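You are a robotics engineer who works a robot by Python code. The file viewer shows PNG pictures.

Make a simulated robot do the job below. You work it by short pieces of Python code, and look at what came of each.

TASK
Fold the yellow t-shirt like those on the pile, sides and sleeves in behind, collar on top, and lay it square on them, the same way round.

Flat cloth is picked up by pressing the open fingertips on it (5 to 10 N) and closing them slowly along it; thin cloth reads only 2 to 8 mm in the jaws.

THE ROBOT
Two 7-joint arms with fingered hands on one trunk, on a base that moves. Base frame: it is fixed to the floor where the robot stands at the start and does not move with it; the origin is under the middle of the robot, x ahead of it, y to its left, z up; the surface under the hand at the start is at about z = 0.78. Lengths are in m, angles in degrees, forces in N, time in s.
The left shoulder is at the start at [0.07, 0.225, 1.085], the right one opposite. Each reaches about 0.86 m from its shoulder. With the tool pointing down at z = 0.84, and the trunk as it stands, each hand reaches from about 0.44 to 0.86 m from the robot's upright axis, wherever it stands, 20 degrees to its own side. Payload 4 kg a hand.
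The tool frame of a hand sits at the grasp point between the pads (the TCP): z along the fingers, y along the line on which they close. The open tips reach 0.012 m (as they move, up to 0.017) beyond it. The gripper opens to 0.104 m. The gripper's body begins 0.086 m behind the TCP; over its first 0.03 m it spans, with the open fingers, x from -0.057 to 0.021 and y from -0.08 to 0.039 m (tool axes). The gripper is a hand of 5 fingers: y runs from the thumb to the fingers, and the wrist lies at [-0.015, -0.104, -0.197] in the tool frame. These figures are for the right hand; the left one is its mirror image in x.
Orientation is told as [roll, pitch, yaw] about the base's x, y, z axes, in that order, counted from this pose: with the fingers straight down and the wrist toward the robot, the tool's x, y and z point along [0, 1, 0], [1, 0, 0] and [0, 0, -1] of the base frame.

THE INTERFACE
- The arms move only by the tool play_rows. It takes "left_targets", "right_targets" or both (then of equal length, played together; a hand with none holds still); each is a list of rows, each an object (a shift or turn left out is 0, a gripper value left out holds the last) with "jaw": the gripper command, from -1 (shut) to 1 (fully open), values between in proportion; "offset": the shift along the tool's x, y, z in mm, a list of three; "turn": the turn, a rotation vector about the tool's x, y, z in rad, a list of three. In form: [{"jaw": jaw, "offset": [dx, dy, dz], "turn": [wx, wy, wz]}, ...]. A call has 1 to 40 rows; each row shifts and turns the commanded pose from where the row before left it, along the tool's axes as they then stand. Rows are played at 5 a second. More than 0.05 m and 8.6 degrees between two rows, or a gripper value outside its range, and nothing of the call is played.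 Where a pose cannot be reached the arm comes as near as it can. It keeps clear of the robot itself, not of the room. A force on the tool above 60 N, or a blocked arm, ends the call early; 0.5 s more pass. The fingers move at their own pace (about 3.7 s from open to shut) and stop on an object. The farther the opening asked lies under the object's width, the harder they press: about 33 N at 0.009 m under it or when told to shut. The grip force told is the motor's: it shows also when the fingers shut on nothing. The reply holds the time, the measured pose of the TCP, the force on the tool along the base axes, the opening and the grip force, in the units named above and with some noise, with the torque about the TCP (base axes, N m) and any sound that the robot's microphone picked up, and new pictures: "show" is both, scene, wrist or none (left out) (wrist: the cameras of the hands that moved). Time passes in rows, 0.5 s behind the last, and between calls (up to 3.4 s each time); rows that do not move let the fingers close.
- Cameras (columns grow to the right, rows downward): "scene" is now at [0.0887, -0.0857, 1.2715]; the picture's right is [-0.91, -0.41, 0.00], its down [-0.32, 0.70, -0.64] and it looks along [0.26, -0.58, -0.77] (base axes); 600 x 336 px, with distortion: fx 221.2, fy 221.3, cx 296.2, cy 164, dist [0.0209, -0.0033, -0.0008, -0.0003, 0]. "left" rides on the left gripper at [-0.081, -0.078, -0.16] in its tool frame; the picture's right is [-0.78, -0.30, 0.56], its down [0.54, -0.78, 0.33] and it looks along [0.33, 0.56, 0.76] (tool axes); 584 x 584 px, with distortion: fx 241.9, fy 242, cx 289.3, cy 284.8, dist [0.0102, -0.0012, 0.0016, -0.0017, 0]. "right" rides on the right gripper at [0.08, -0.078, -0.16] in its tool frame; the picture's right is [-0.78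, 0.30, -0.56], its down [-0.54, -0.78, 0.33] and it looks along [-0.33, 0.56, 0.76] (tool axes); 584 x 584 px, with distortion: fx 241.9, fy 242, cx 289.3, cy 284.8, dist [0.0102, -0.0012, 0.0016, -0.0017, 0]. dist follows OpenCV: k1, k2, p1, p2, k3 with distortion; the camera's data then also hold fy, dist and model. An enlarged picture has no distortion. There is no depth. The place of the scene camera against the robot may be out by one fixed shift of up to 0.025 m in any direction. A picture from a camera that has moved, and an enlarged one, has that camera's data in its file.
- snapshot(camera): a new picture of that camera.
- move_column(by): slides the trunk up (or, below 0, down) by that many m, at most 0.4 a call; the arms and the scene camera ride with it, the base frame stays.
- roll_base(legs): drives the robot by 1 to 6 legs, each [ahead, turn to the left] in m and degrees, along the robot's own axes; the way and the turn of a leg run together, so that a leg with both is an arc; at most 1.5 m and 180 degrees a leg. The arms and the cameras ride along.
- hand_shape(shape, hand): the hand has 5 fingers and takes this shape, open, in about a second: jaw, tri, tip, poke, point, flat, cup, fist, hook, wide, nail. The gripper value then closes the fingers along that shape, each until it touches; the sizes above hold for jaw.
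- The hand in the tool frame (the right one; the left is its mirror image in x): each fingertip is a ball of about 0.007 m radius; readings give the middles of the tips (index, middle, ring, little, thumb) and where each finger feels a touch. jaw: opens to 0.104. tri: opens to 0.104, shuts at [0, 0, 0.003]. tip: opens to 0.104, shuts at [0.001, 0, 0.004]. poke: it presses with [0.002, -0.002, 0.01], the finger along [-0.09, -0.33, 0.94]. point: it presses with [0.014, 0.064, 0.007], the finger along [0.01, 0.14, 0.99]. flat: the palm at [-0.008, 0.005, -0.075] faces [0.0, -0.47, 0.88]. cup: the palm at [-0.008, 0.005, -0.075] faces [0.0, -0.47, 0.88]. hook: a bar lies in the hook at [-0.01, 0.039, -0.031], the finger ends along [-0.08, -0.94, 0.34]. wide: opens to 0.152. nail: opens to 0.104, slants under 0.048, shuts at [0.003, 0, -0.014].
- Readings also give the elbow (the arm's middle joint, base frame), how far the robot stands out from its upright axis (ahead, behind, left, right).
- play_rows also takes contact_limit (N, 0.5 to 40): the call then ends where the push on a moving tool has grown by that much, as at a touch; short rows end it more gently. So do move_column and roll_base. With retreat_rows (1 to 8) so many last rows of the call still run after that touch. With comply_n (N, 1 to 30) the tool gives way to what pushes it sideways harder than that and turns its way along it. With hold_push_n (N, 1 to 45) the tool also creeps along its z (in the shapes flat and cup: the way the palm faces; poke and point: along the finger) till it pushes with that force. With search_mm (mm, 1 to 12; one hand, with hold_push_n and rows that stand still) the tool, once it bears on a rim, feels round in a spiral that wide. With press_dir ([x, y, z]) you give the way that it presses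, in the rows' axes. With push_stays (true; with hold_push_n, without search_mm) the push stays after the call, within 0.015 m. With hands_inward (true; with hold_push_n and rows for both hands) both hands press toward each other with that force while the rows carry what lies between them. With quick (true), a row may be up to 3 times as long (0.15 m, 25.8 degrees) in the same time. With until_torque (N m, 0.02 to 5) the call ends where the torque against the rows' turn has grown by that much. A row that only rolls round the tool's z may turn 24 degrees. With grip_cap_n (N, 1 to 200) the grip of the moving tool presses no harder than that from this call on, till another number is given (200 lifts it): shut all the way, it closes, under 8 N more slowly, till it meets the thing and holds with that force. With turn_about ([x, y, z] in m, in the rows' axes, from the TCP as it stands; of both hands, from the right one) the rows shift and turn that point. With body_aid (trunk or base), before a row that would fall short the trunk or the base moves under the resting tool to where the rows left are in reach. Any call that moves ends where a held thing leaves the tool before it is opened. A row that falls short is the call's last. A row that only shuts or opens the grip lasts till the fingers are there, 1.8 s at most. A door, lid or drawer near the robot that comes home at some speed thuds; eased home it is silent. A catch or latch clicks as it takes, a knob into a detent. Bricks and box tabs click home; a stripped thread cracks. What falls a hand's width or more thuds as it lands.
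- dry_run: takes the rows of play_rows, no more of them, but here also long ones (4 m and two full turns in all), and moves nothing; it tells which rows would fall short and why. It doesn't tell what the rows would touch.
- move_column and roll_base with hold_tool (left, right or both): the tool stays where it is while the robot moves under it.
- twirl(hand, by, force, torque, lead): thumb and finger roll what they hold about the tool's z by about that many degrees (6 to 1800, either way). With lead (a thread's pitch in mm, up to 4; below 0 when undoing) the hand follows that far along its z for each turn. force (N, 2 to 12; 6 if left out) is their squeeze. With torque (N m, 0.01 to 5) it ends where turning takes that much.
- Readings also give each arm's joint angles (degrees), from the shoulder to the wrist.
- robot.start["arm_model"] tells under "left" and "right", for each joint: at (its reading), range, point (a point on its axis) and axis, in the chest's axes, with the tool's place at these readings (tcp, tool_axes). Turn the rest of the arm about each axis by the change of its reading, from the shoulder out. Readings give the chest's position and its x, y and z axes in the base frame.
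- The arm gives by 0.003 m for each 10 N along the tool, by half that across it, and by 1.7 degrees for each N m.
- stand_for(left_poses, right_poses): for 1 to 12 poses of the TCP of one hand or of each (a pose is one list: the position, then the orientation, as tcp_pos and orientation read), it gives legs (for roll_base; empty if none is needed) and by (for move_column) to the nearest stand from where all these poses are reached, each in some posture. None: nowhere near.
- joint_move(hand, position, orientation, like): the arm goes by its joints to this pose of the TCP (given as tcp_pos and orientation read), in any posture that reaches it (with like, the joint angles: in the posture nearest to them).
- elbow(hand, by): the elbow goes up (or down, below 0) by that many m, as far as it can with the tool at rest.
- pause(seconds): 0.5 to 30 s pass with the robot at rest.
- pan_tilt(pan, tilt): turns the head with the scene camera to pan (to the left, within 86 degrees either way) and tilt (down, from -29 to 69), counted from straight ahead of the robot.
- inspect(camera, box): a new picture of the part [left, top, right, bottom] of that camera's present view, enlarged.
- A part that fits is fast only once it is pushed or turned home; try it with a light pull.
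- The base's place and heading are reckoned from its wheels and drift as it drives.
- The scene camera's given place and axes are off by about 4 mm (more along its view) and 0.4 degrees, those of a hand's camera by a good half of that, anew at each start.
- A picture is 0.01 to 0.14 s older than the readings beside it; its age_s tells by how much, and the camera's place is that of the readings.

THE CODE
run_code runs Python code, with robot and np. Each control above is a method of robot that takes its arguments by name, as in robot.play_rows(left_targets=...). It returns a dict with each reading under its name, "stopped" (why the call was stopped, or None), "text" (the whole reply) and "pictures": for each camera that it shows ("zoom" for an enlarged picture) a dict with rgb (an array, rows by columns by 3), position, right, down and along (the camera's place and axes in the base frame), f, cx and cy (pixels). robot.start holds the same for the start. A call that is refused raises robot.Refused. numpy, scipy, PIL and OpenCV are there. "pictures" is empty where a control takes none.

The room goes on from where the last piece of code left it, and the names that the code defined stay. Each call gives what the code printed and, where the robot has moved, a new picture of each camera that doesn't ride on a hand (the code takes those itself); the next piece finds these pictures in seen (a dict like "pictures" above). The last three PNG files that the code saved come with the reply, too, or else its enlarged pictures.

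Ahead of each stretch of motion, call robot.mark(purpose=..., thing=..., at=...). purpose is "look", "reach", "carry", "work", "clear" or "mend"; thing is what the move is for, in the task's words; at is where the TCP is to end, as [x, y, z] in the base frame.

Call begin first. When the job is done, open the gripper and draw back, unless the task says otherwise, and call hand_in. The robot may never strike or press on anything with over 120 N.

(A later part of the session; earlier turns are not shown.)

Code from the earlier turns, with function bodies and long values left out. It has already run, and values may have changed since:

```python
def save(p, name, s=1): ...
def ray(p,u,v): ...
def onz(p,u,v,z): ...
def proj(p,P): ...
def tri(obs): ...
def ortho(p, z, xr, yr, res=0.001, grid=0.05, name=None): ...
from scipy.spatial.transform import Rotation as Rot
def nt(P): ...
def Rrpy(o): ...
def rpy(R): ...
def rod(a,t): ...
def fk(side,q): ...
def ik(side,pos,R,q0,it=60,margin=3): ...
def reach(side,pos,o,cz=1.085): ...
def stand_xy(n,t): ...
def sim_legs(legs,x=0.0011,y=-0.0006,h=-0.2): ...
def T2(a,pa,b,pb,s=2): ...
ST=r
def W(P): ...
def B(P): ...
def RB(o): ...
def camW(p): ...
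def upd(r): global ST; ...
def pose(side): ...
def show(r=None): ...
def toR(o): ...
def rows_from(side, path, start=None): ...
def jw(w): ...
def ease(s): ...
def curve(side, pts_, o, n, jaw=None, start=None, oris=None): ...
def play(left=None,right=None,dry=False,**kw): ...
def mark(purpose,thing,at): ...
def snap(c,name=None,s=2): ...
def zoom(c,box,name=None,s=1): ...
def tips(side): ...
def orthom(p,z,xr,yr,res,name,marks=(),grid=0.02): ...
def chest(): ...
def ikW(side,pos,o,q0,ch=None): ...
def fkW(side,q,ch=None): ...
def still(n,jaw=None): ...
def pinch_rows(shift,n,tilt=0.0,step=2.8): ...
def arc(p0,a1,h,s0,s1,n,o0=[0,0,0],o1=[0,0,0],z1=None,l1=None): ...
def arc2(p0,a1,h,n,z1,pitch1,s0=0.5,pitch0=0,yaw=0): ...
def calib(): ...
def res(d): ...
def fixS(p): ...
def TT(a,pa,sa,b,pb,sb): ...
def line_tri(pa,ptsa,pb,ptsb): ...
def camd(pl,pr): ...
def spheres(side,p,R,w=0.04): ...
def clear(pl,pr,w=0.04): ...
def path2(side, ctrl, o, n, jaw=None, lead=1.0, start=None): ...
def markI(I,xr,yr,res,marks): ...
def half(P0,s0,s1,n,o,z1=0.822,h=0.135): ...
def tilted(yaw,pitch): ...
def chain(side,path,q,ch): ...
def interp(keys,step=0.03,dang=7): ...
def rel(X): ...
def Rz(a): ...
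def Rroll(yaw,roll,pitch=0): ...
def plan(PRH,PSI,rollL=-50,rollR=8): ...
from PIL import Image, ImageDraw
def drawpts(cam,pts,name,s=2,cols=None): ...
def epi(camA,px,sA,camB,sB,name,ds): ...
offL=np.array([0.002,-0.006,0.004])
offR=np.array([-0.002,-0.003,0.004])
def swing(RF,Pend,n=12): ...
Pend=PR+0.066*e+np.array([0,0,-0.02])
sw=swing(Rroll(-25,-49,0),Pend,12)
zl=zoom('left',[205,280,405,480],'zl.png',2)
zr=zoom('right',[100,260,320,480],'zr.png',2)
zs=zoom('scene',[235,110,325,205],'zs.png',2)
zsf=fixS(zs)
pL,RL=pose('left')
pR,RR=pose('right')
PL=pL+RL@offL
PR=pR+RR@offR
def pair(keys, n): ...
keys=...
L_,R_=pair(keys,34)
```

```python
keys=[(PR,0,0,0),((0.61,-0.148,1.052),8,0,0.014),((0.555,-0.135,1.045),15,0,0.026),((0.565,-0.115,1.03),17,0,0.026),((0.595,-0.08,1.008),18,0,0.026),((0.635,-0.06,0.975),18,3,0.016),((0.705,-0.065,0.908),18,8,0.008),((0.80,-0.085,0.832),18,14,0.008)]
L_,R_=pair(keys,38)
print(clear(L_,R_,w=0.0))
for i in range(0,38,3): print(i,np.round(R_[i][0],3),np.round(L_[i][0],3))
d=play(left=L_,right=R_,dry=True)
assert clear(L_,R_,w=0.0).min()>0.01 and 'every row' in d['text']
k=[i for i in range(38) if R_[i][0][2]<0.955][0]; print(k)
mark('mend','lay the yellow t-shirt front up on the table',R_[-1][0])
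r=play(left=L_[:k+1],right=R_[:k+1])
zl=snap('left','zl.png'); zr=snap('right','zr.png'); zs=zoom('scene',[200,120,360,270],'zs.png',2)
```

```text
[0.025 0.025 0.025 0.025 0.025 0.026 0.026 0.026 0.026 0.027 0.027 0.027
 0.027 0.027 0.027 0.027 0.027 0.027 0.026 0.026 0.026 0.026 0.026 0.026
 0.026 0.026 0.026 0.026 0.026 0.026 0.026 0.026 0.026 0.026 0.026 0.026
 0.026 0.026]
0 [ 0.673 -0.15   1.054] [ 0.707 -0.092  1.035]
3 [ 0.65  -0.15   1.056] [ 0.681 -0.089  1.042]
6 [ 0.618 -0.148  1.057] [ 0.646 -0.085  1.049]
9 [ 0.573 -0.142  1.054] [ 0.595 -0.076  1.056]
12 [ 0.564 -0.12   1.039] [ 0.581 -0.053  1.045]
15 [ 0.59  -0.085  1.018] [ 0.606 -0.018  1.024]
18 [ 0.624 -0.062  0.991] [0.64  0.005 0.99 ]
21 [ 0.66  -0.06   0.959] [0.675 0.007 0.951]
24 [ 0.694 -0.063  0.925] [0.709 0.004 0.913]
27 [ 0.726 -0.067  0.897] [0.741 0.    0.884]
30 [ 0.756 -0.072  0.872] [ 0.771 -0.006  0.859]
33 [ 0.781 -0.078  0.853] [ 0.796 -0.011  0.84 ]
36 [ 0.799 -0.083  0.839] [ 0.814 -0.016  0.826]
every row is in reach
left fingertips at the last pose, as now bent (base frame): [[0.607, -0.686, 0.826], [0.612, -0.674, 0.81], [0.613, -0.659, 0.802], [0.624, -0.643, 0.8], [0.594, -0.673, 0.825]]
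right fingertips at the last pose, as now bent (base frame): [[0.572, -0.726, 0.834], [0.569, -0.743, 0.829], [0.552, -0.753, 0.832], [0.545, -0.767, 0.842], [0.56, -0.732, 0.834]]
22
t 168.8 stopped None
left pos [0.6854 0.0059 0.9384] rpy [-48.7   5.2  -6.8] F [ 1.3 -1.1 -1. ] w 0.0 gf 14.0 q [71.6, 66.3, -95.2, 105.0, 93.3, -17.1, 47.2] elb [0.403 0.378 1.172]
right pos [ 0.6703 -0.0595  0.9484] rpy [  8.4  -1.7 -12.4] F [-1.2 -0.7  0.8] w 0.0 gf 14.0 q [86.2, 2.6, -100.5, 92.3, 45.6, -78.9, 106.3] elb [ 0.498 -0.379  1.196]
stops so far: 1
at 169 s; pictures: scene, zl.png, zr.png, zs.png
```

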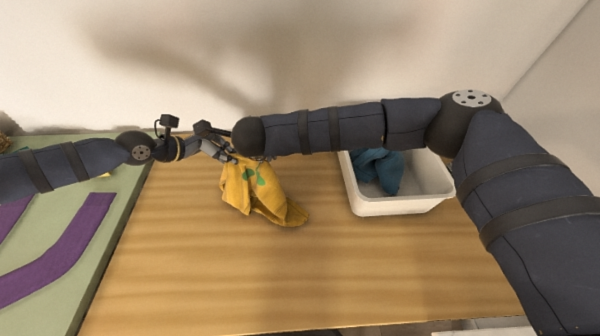

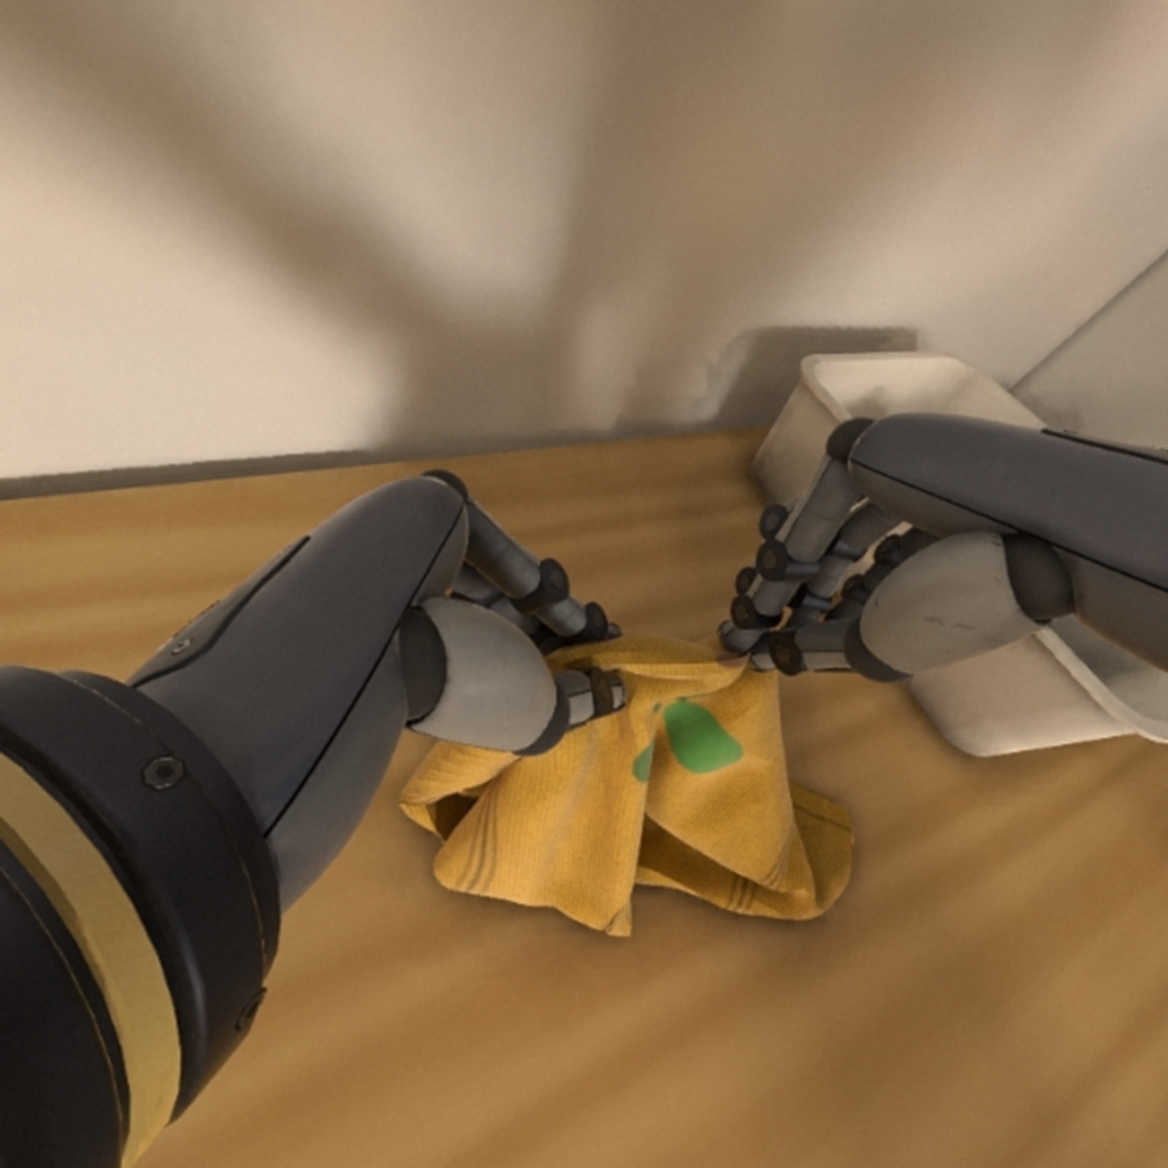

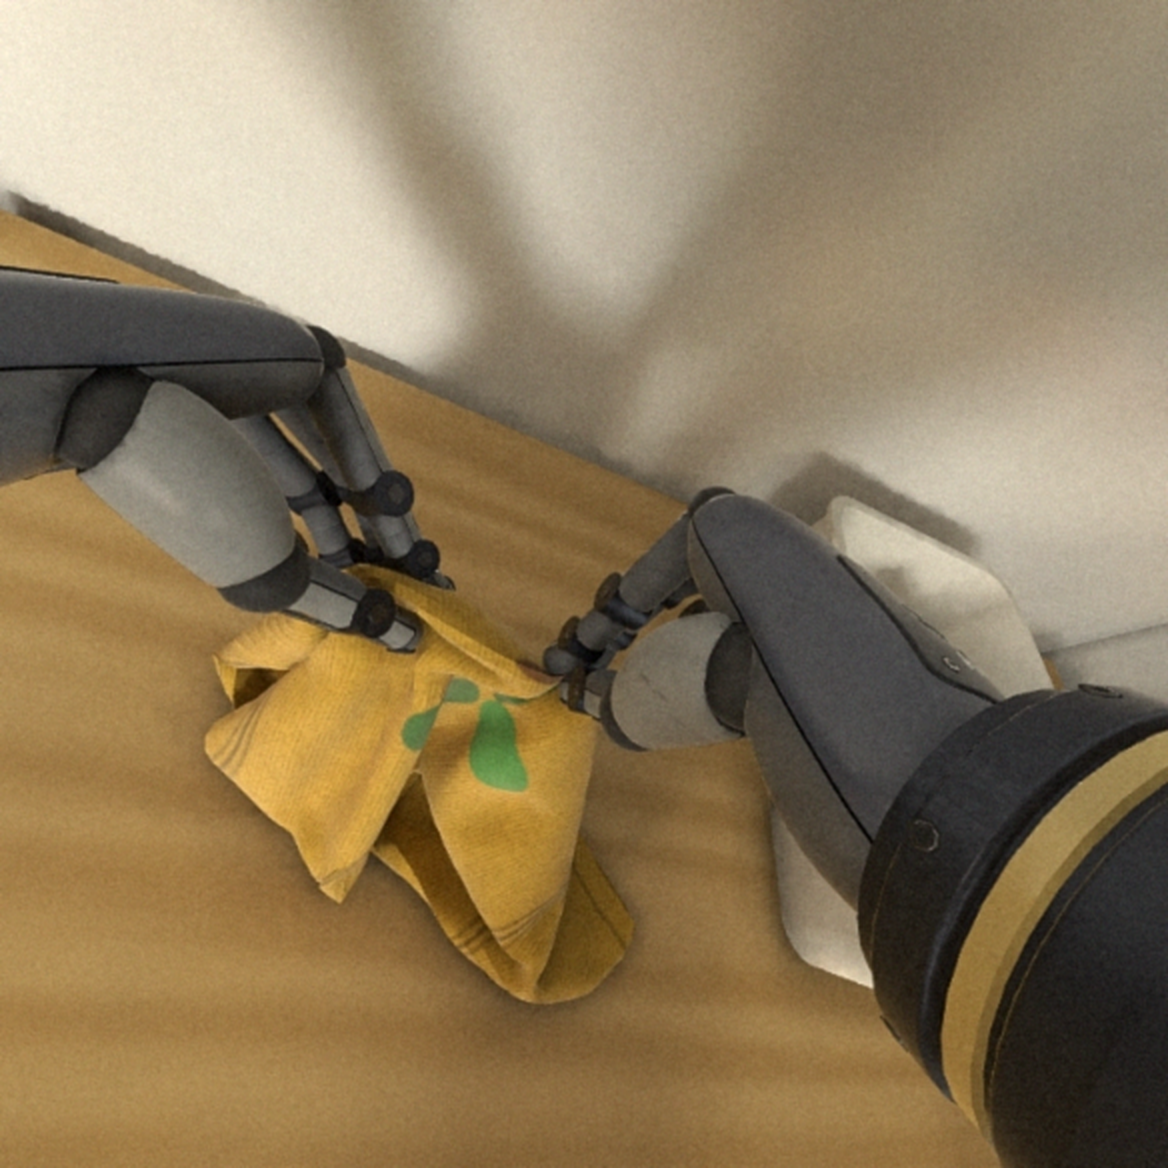

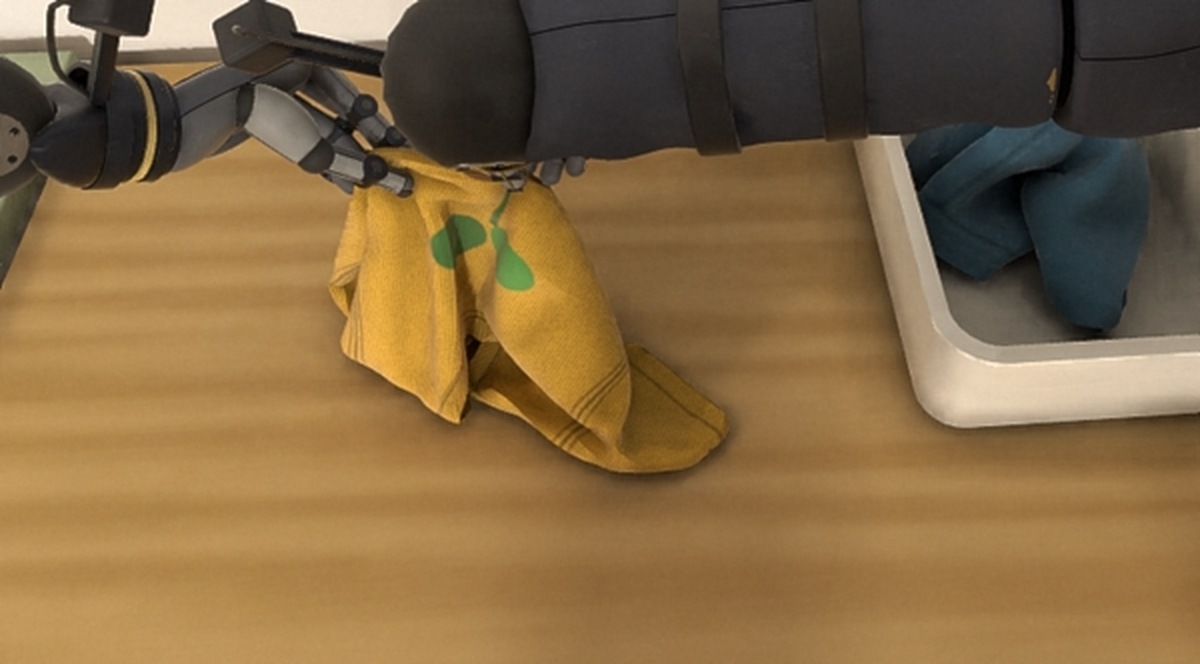

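```python
zl=zoom('left',[190,270,440,520],'zl.png',2); zr=zoom('right',[90,270,330,510],'zr.png',2); zs=zoom('scene',[205,150,325,235],'zs.png',2)
```

```text
at 169 s; pictures: zl.png, zr.png, zs.png
```

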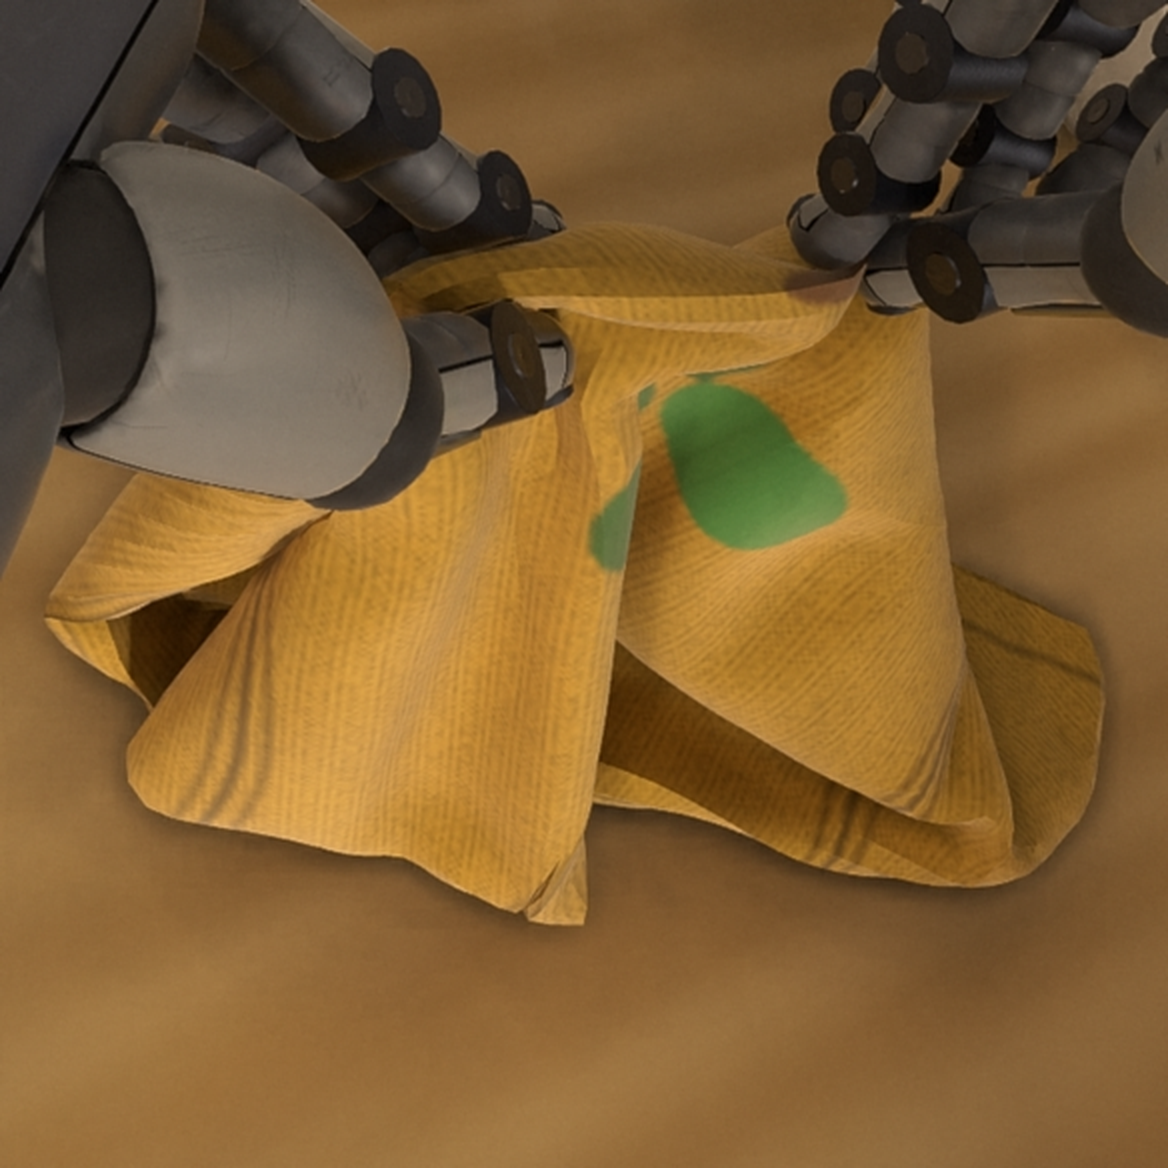

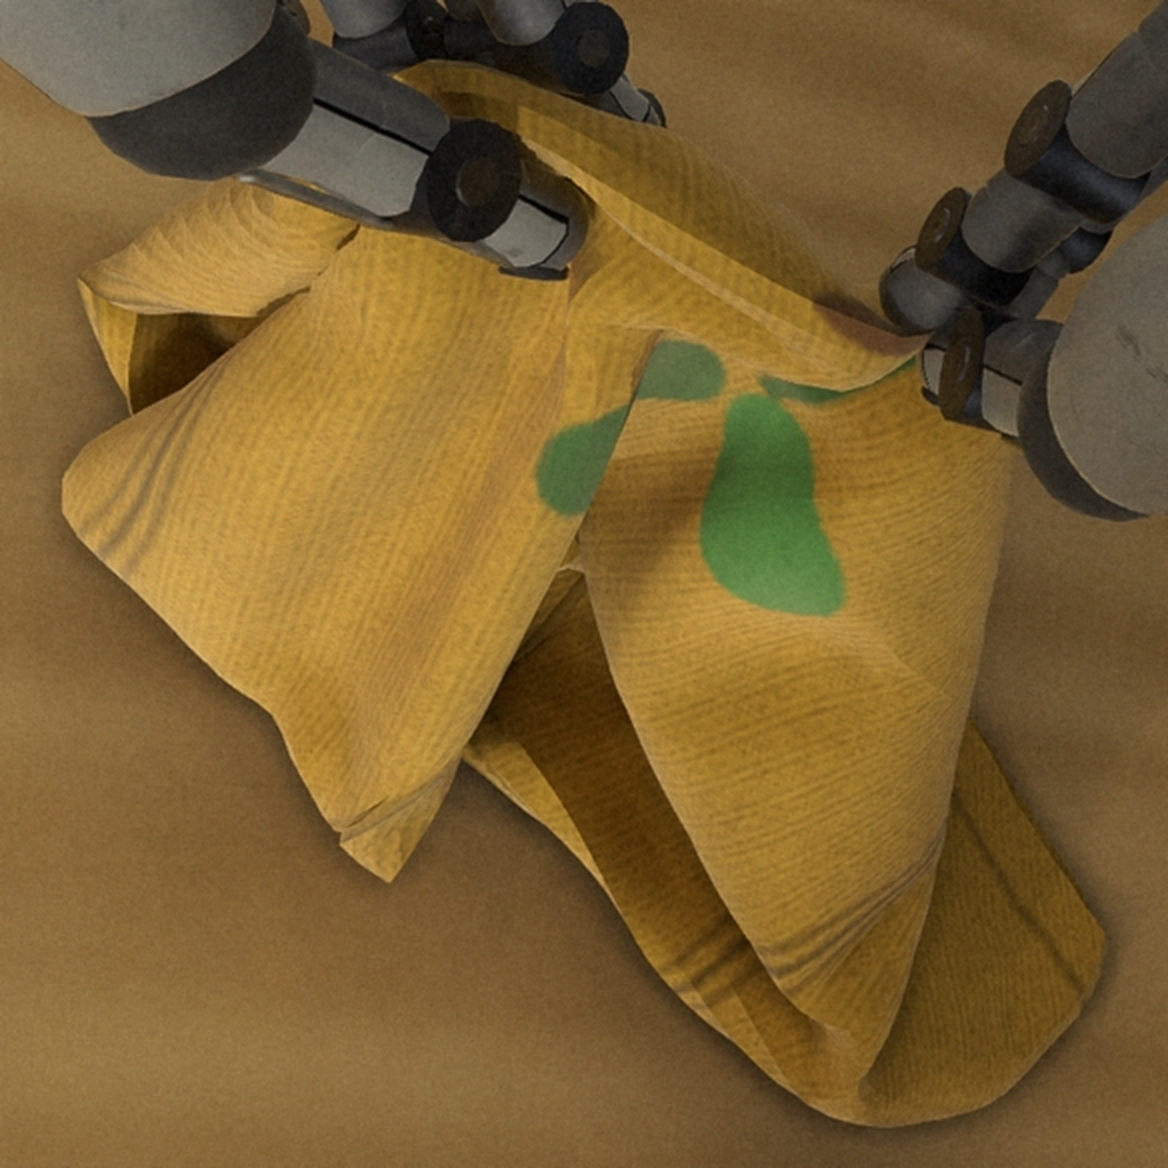

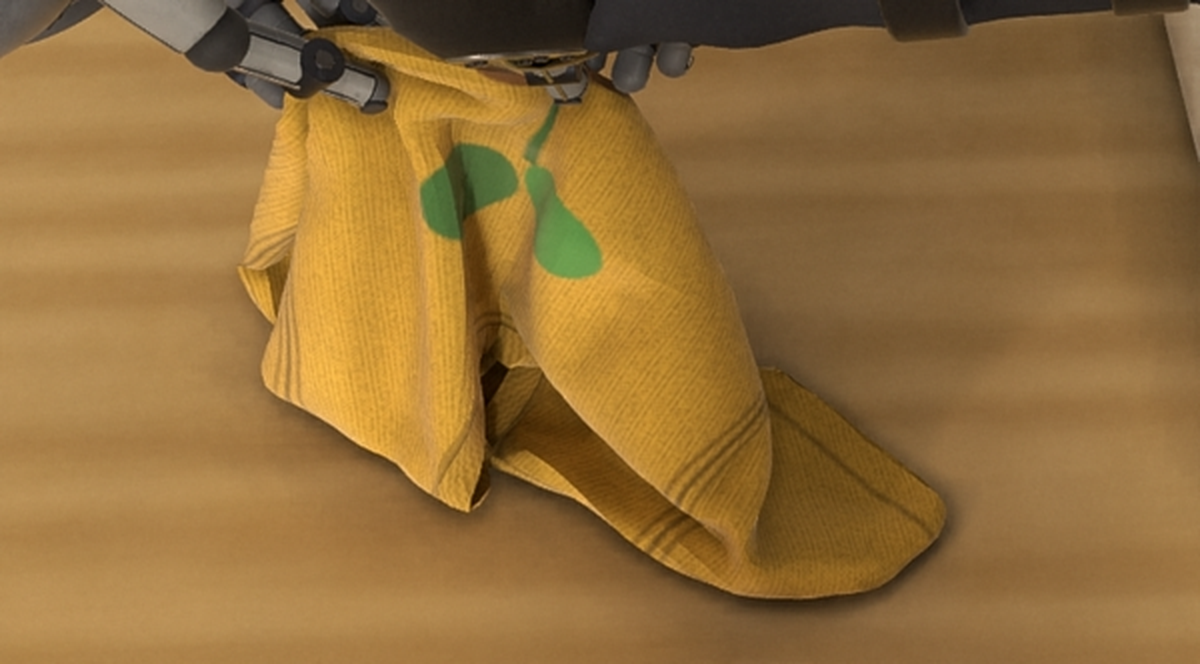

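```python
r=play(left=L_[k+1:],right=R_[k+1:])
pL,RL=pose('left'); pR,RR=pose('right')
mark('clear','yellow t-shirt',(0.70,-0.16,0.96))
L1=[(pL,RL,jw(0.045))]*5; R1=[(pR,RR,jw(0.045))]*5
L2=curve('left',[pL+[0,0.04,0.06],(0.74,0.10,0.96),(0.62,0.11,0.93)],Rroll(-15,-15,0),14,jw(0.045))
R2=curve('right',[pR+[0,-0.005,0.08],(0.74,-0.15,0.98),(0.60,-0.17,0.94)],Rroll(0,10,0),14,jw(0.045))
L1+=L2;R1+=R2
print(clear(L1,R1,w=0.045))
d=play(left=L1,right=R1,dry=True)
assert clear(L1,R1,w=0.045).min()>0.005 and 'every row' in d['text']
r=play(left=L1,right=R1)
zl=snap('left','zl.png'); zr=snap('right','zr.png'); zs=zoom('scene',[190,130,350,250],'zs.png',2)
```

```text
t 172.4 stopped None
left pos [ 0.8186 -0.018   0.822 ] rpy [-47.4  13.8  -7. ] F [-0.3 -2.  -0.5] w 0.0 gf 14.0 q [59.1, 33.4, -77.8, 48.8, 120.9, -37.4, 7.1] elb [0.492 0.238 1.081]
right pos [ 0.8037 -0.0844  0.8352] rpy [  7.5   6.6 -12. ] F [ 0.2 -0.9 -0.6] w 0.0 gf 14.0 q [70.8, -11.5, -91.6, 36.1, 51.4, -55.1, 68.1] elb [ 0.48  -0.295  1.118]
stops so far: 1
[0.025 0.025 0.025 0.025 0.025 0.028 0.035 0.046 0.06  0.077 0.096 0.114
 0.131 0.144 0.154 0.161 0.165 0.166 0.167]
every row is in reach
left fingertips at the last pose, as now bent (base frame): [[0.476, -0.488, 0.929], [0.489, -0.474, 0.923], [0.496, -0.459, 0.922], [0.508, -0.446, 0.931], [0.467, -0.472, 0.927]]
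right fingertips at the last pose, as now bent (base frame): [[0.351, -0.724, 0.939], [0.352, -0.741, 0.934], [0.338, -0.754, 0.936], [0.332, -0.769, 0.945], [0.341, -0.732, 0.938]]
t 177.6 stopped None
left pos [0.6203 0.1107 0.9305] rpy [-15.2   0.  -15.1] F [ 0.4 -0.7  0.5] w 0.0455 gf 0.1 q [76.8, 81.4, -97.4, 122.6, 60.0, -36.8, 50.4] elb [0.331 0.416 1.207]
right pos [ 0.6003 -0.1693  0.9406] rpy [10.1  0.  -0.4] F [-1.1 -1.2 -0.4] w 0.0451 gf 0.1 q [76.8, 29.7, -93.9, 119.0, 37.9, -75.3, 93.0] elb [ 0.439 -0.523  1.156]
stops so far: 1
at 178 s; pictures: scene, zl.png, zr.png, zs.png
```

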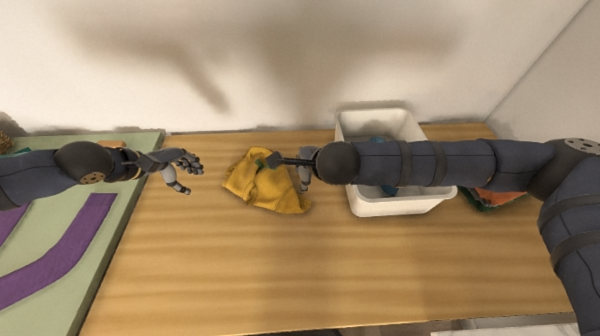

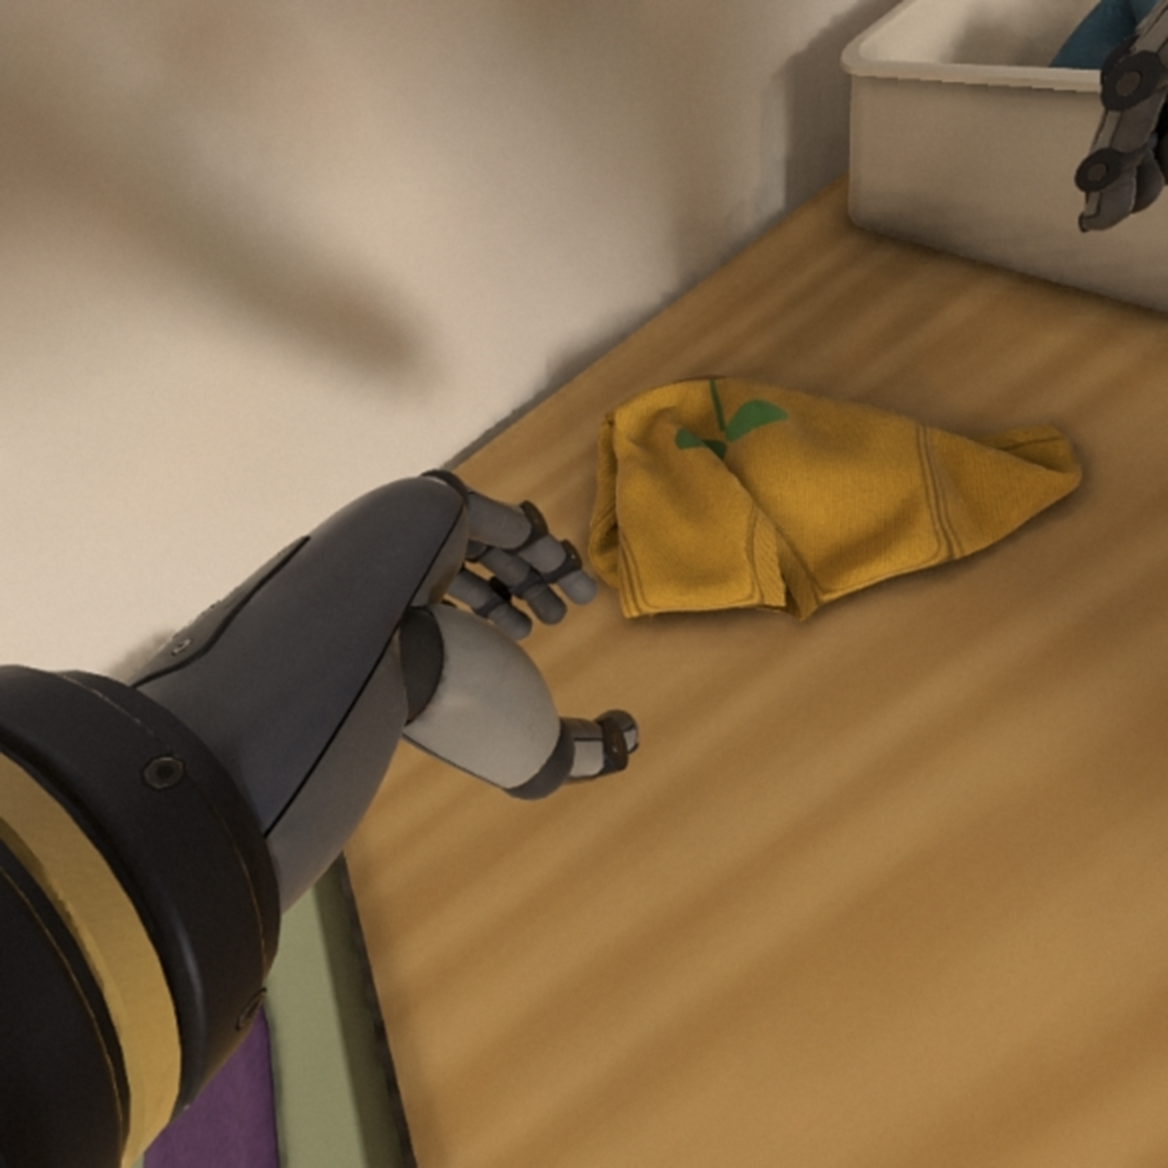

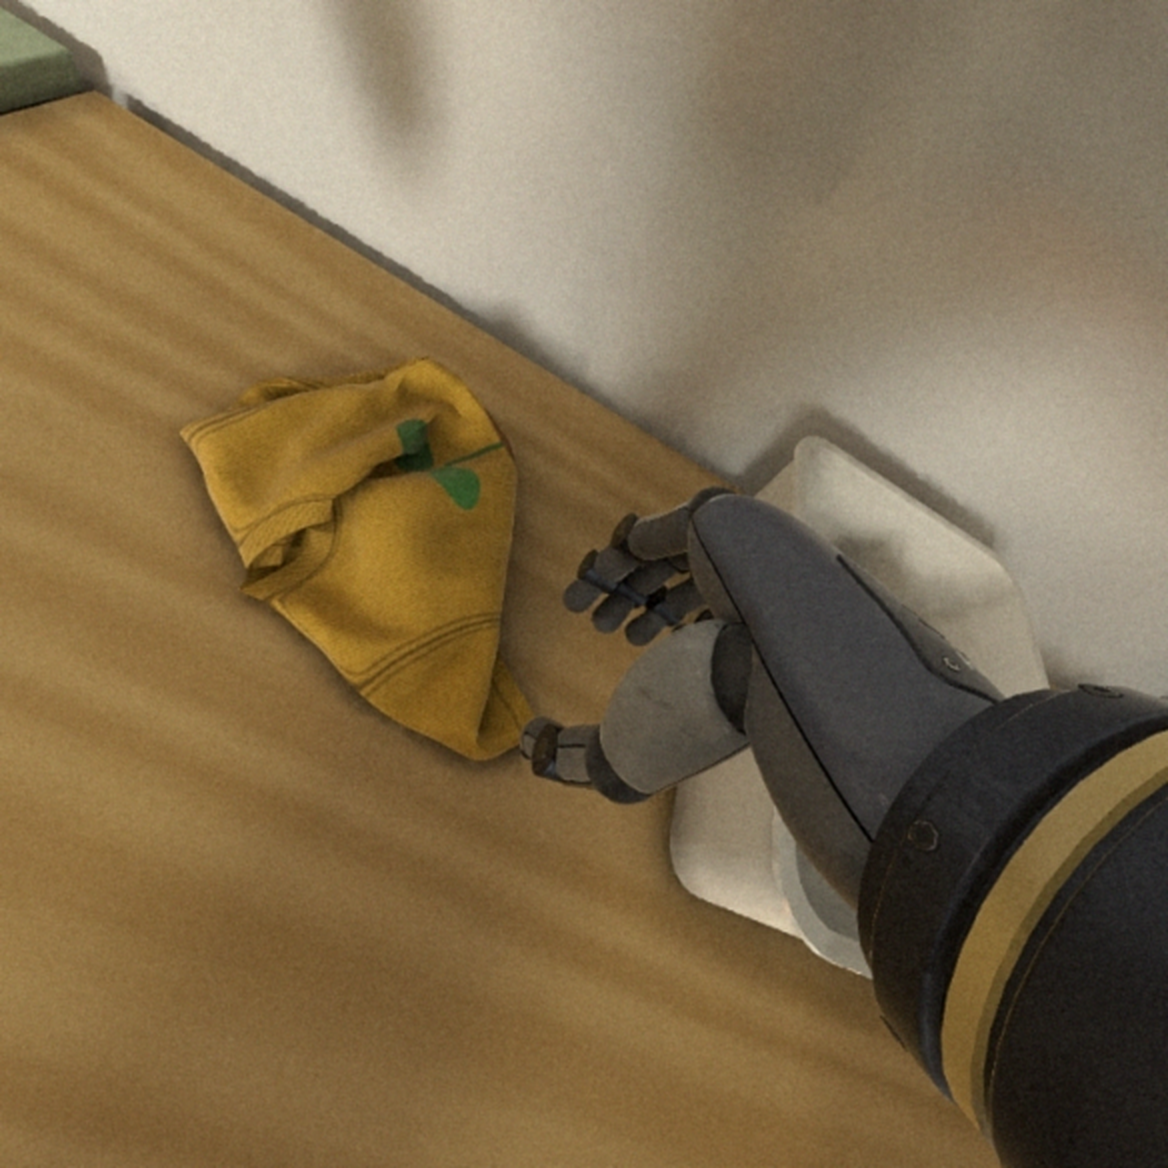

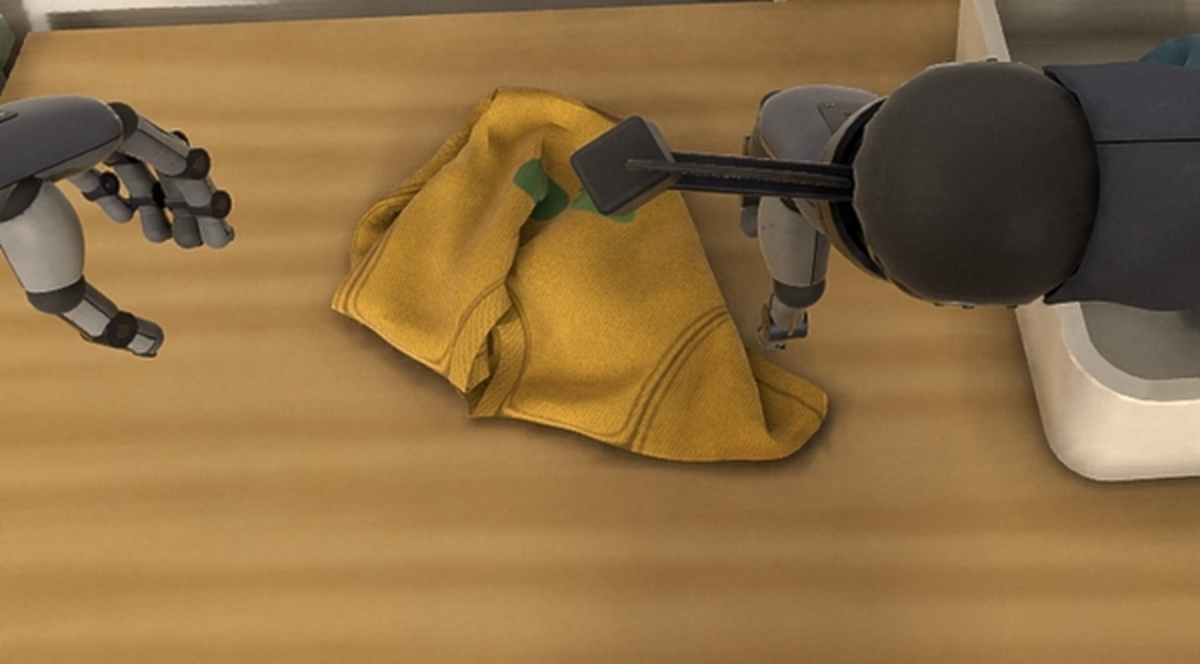

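```python
zl=zoom('left',[280,120,560,400],'zl.png',2); zr=zoom('right',[70,160,300,390],'zr0.png',2); zs=zoom('scene',[210,135,320,225],None)
zsf=fixS(zs)
ortho(zr,0.79,(0.50,0.86),(-0.22,0.14),res=0.00035,grid=0.02,name='or.png')
ortho(zsf,0.79,(0.50,0.86),(-0.22,0.14),res=0.00035,grid=0.02,name='os.png')
save(zl,'zl.png',2)
```

```text
at 178 s; pictures: or.png, os.png, zl.png
```

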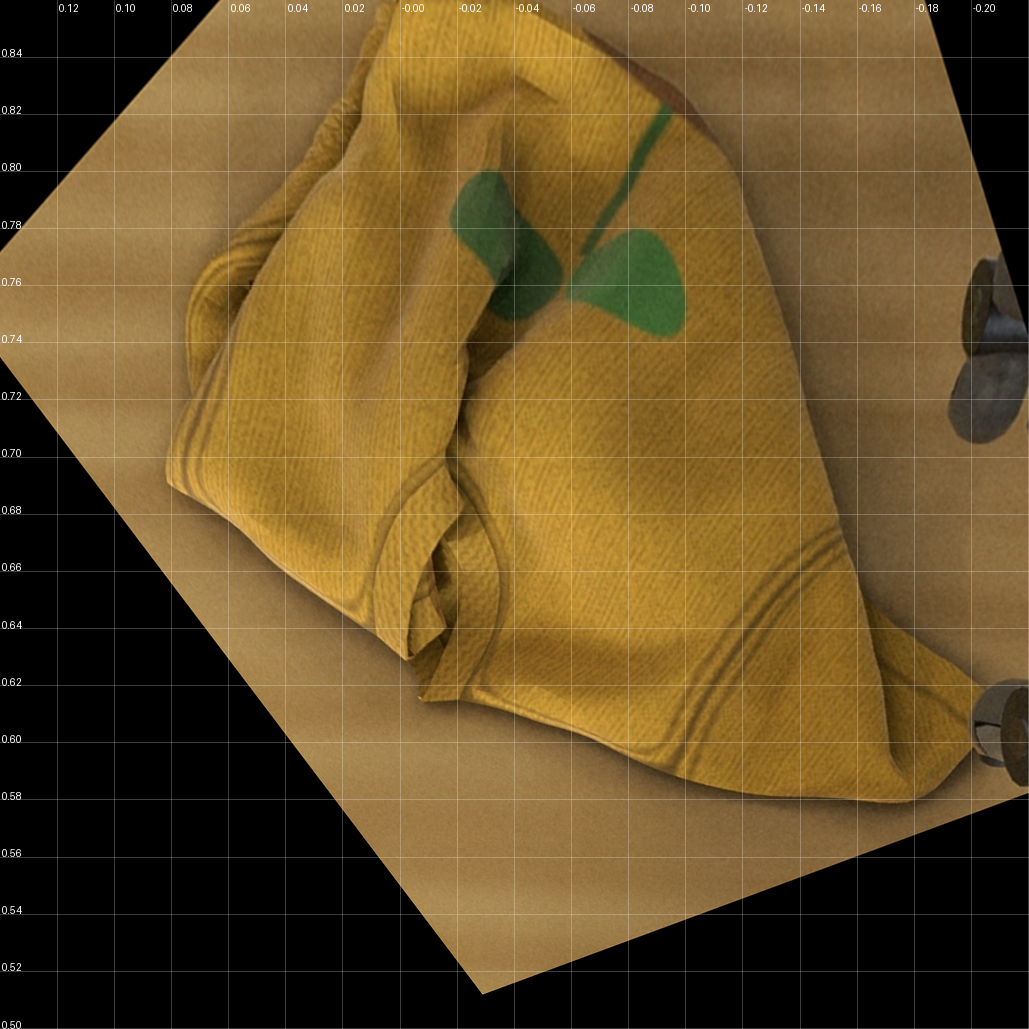

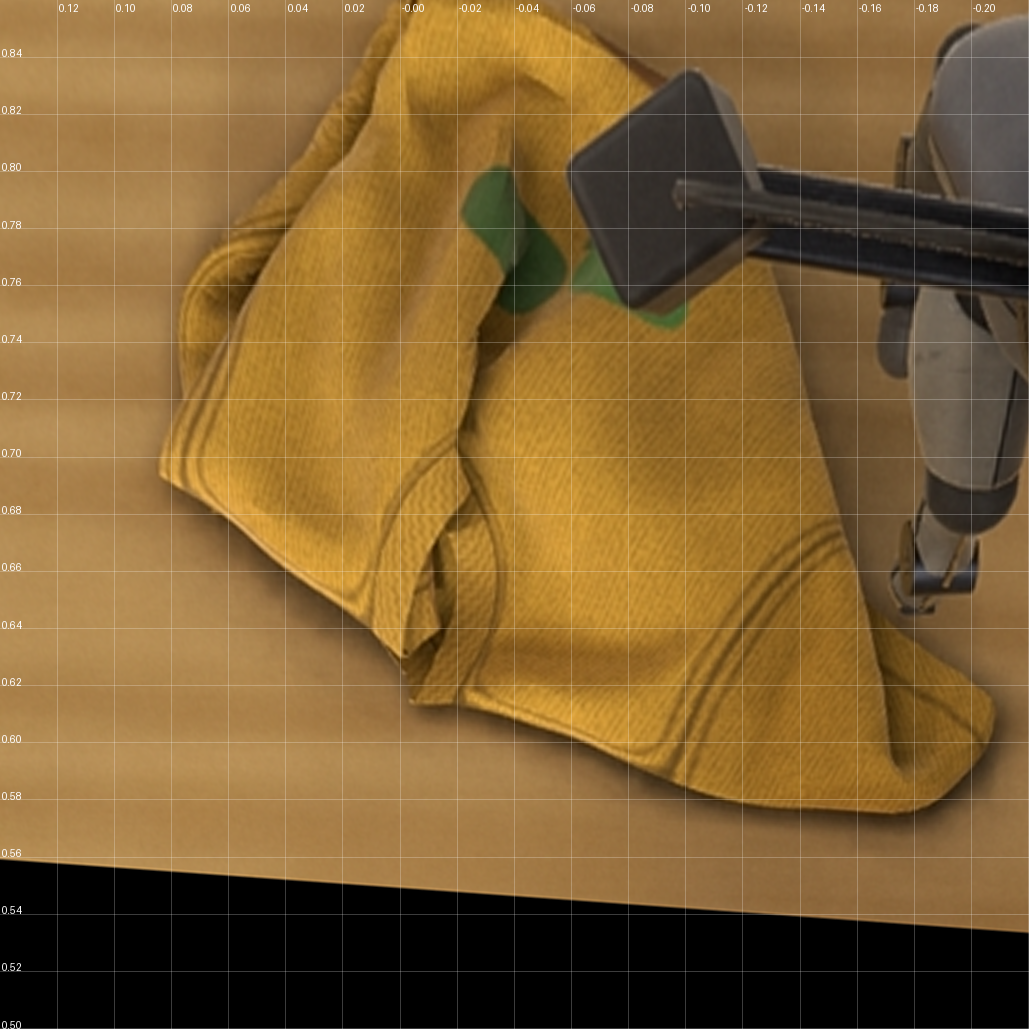

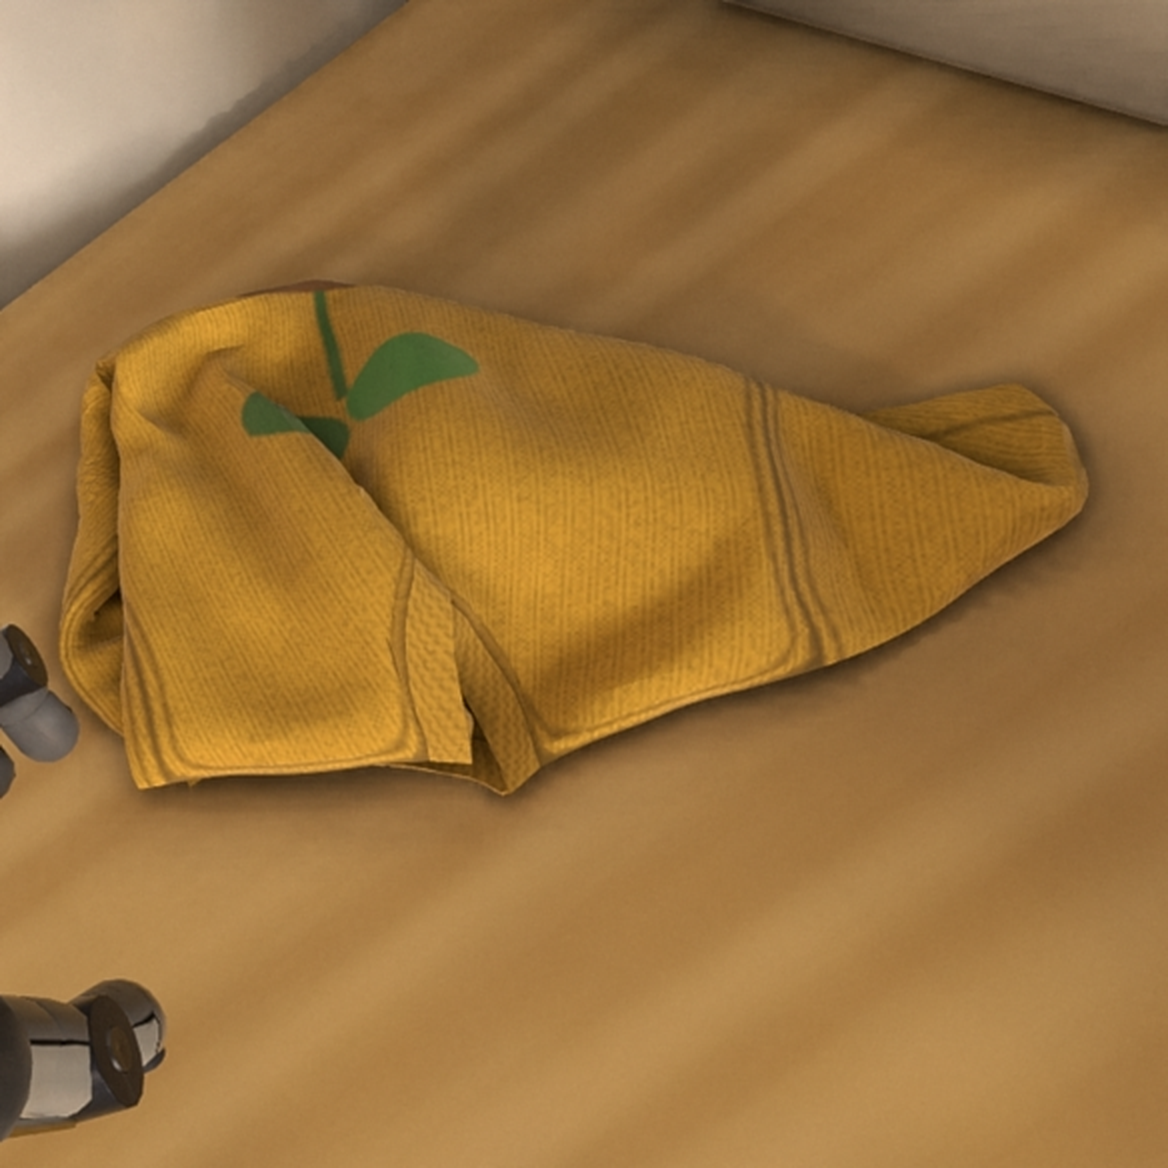

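```python
import os,glob,time
for f in sorted(glob.glob('*.png'),key=os.path.getmtime): print(f,Image.open(f).size,int(os.path.getmtime(f)-time.time()))
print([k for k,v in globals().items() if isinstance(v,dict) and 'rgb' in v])
```

```text
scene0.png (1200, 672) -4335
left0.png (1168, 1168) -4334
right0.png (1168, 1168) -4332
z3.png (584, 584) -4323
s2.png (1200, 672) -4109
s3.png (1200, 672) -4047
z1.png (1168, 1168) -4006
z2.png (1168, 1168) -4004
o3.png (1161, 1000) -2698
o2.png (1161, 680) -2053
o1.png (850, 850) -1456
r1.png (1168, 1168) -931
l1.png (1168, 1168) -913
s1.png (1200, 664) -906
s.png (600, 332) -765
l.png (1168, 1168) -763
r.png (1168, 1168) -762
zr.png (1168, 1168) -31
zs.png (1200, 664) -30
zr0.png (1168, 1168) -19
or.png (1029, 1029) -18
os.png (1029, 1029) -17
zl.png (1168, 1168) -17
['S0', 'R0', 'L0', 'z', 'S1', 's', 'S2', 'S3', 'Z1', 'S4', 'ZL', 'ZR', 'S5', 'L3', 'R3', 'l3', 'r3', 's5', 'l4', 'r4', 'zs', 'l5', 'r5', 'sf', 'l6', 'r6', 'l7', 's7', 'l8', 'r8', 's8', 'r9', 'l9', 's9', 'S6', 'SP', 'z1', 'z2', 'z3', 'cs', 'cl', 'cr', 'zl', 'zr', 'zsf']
at 178 s; pictures: none, as the robot has not moved
```

```python
for n in ['S1','S2','S3','S4','S5','s5','s7','s8','s9','S6','SP']:
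    v=globals()[n]; print(n,np.round(v['position'],3),v['rgb'].shape,round(v['f'],1))
ims=[Image.fromarray(globals()[n]['rgb'].astype(np.uint8)).resize((600,336)) for n in ['S2','S3','S4','S5','s5','s7','s8','s9','S6','SP']]
M=Image.new('RGB',(1200,336*5))
for i,I in enumerate(ims): M.paste(I,((i%2)*600,(i//2)*336))
M.save('m.png')
Image.open('o3.png').save('a.png'); Image.open('o2.png').save('b.png')
```

```text
S1 [ 0.056 -0.087  1.264] (336, 600, 3) 221.2
S2 [ 0.115 -0.006  1.245] (336, 600, 3) 221.2
S3 [-0.055 -0.197  1.245] (336, 600, 3) 221.2
S4 [-0.092 -0.44   1.245] (336, 600, 3) 221.2
S5 [-0.03  -0.385  1.245] (336, 600, 3) 221.2
s5 [ 0.115 -0.006  1.245] (336, 600, 3) 221.2
s7 [ 0.15  -0.008  1.279] (332, 600, 3) 701.2
s8 [ 0.253 -0.009  1.278] (332, 600, 3) 613.3
s9 [ 0.277 -0.136  1.419] (332, 600, 3) 460.4
S6 [ 0.27  -0.123  1.408] (336, 600, 3) 221.2
SP [ 0.277 -0.136  1.419] (332, 600, 3) 821.9
at 178 s; pictures: m.png, a.png, b.png
```

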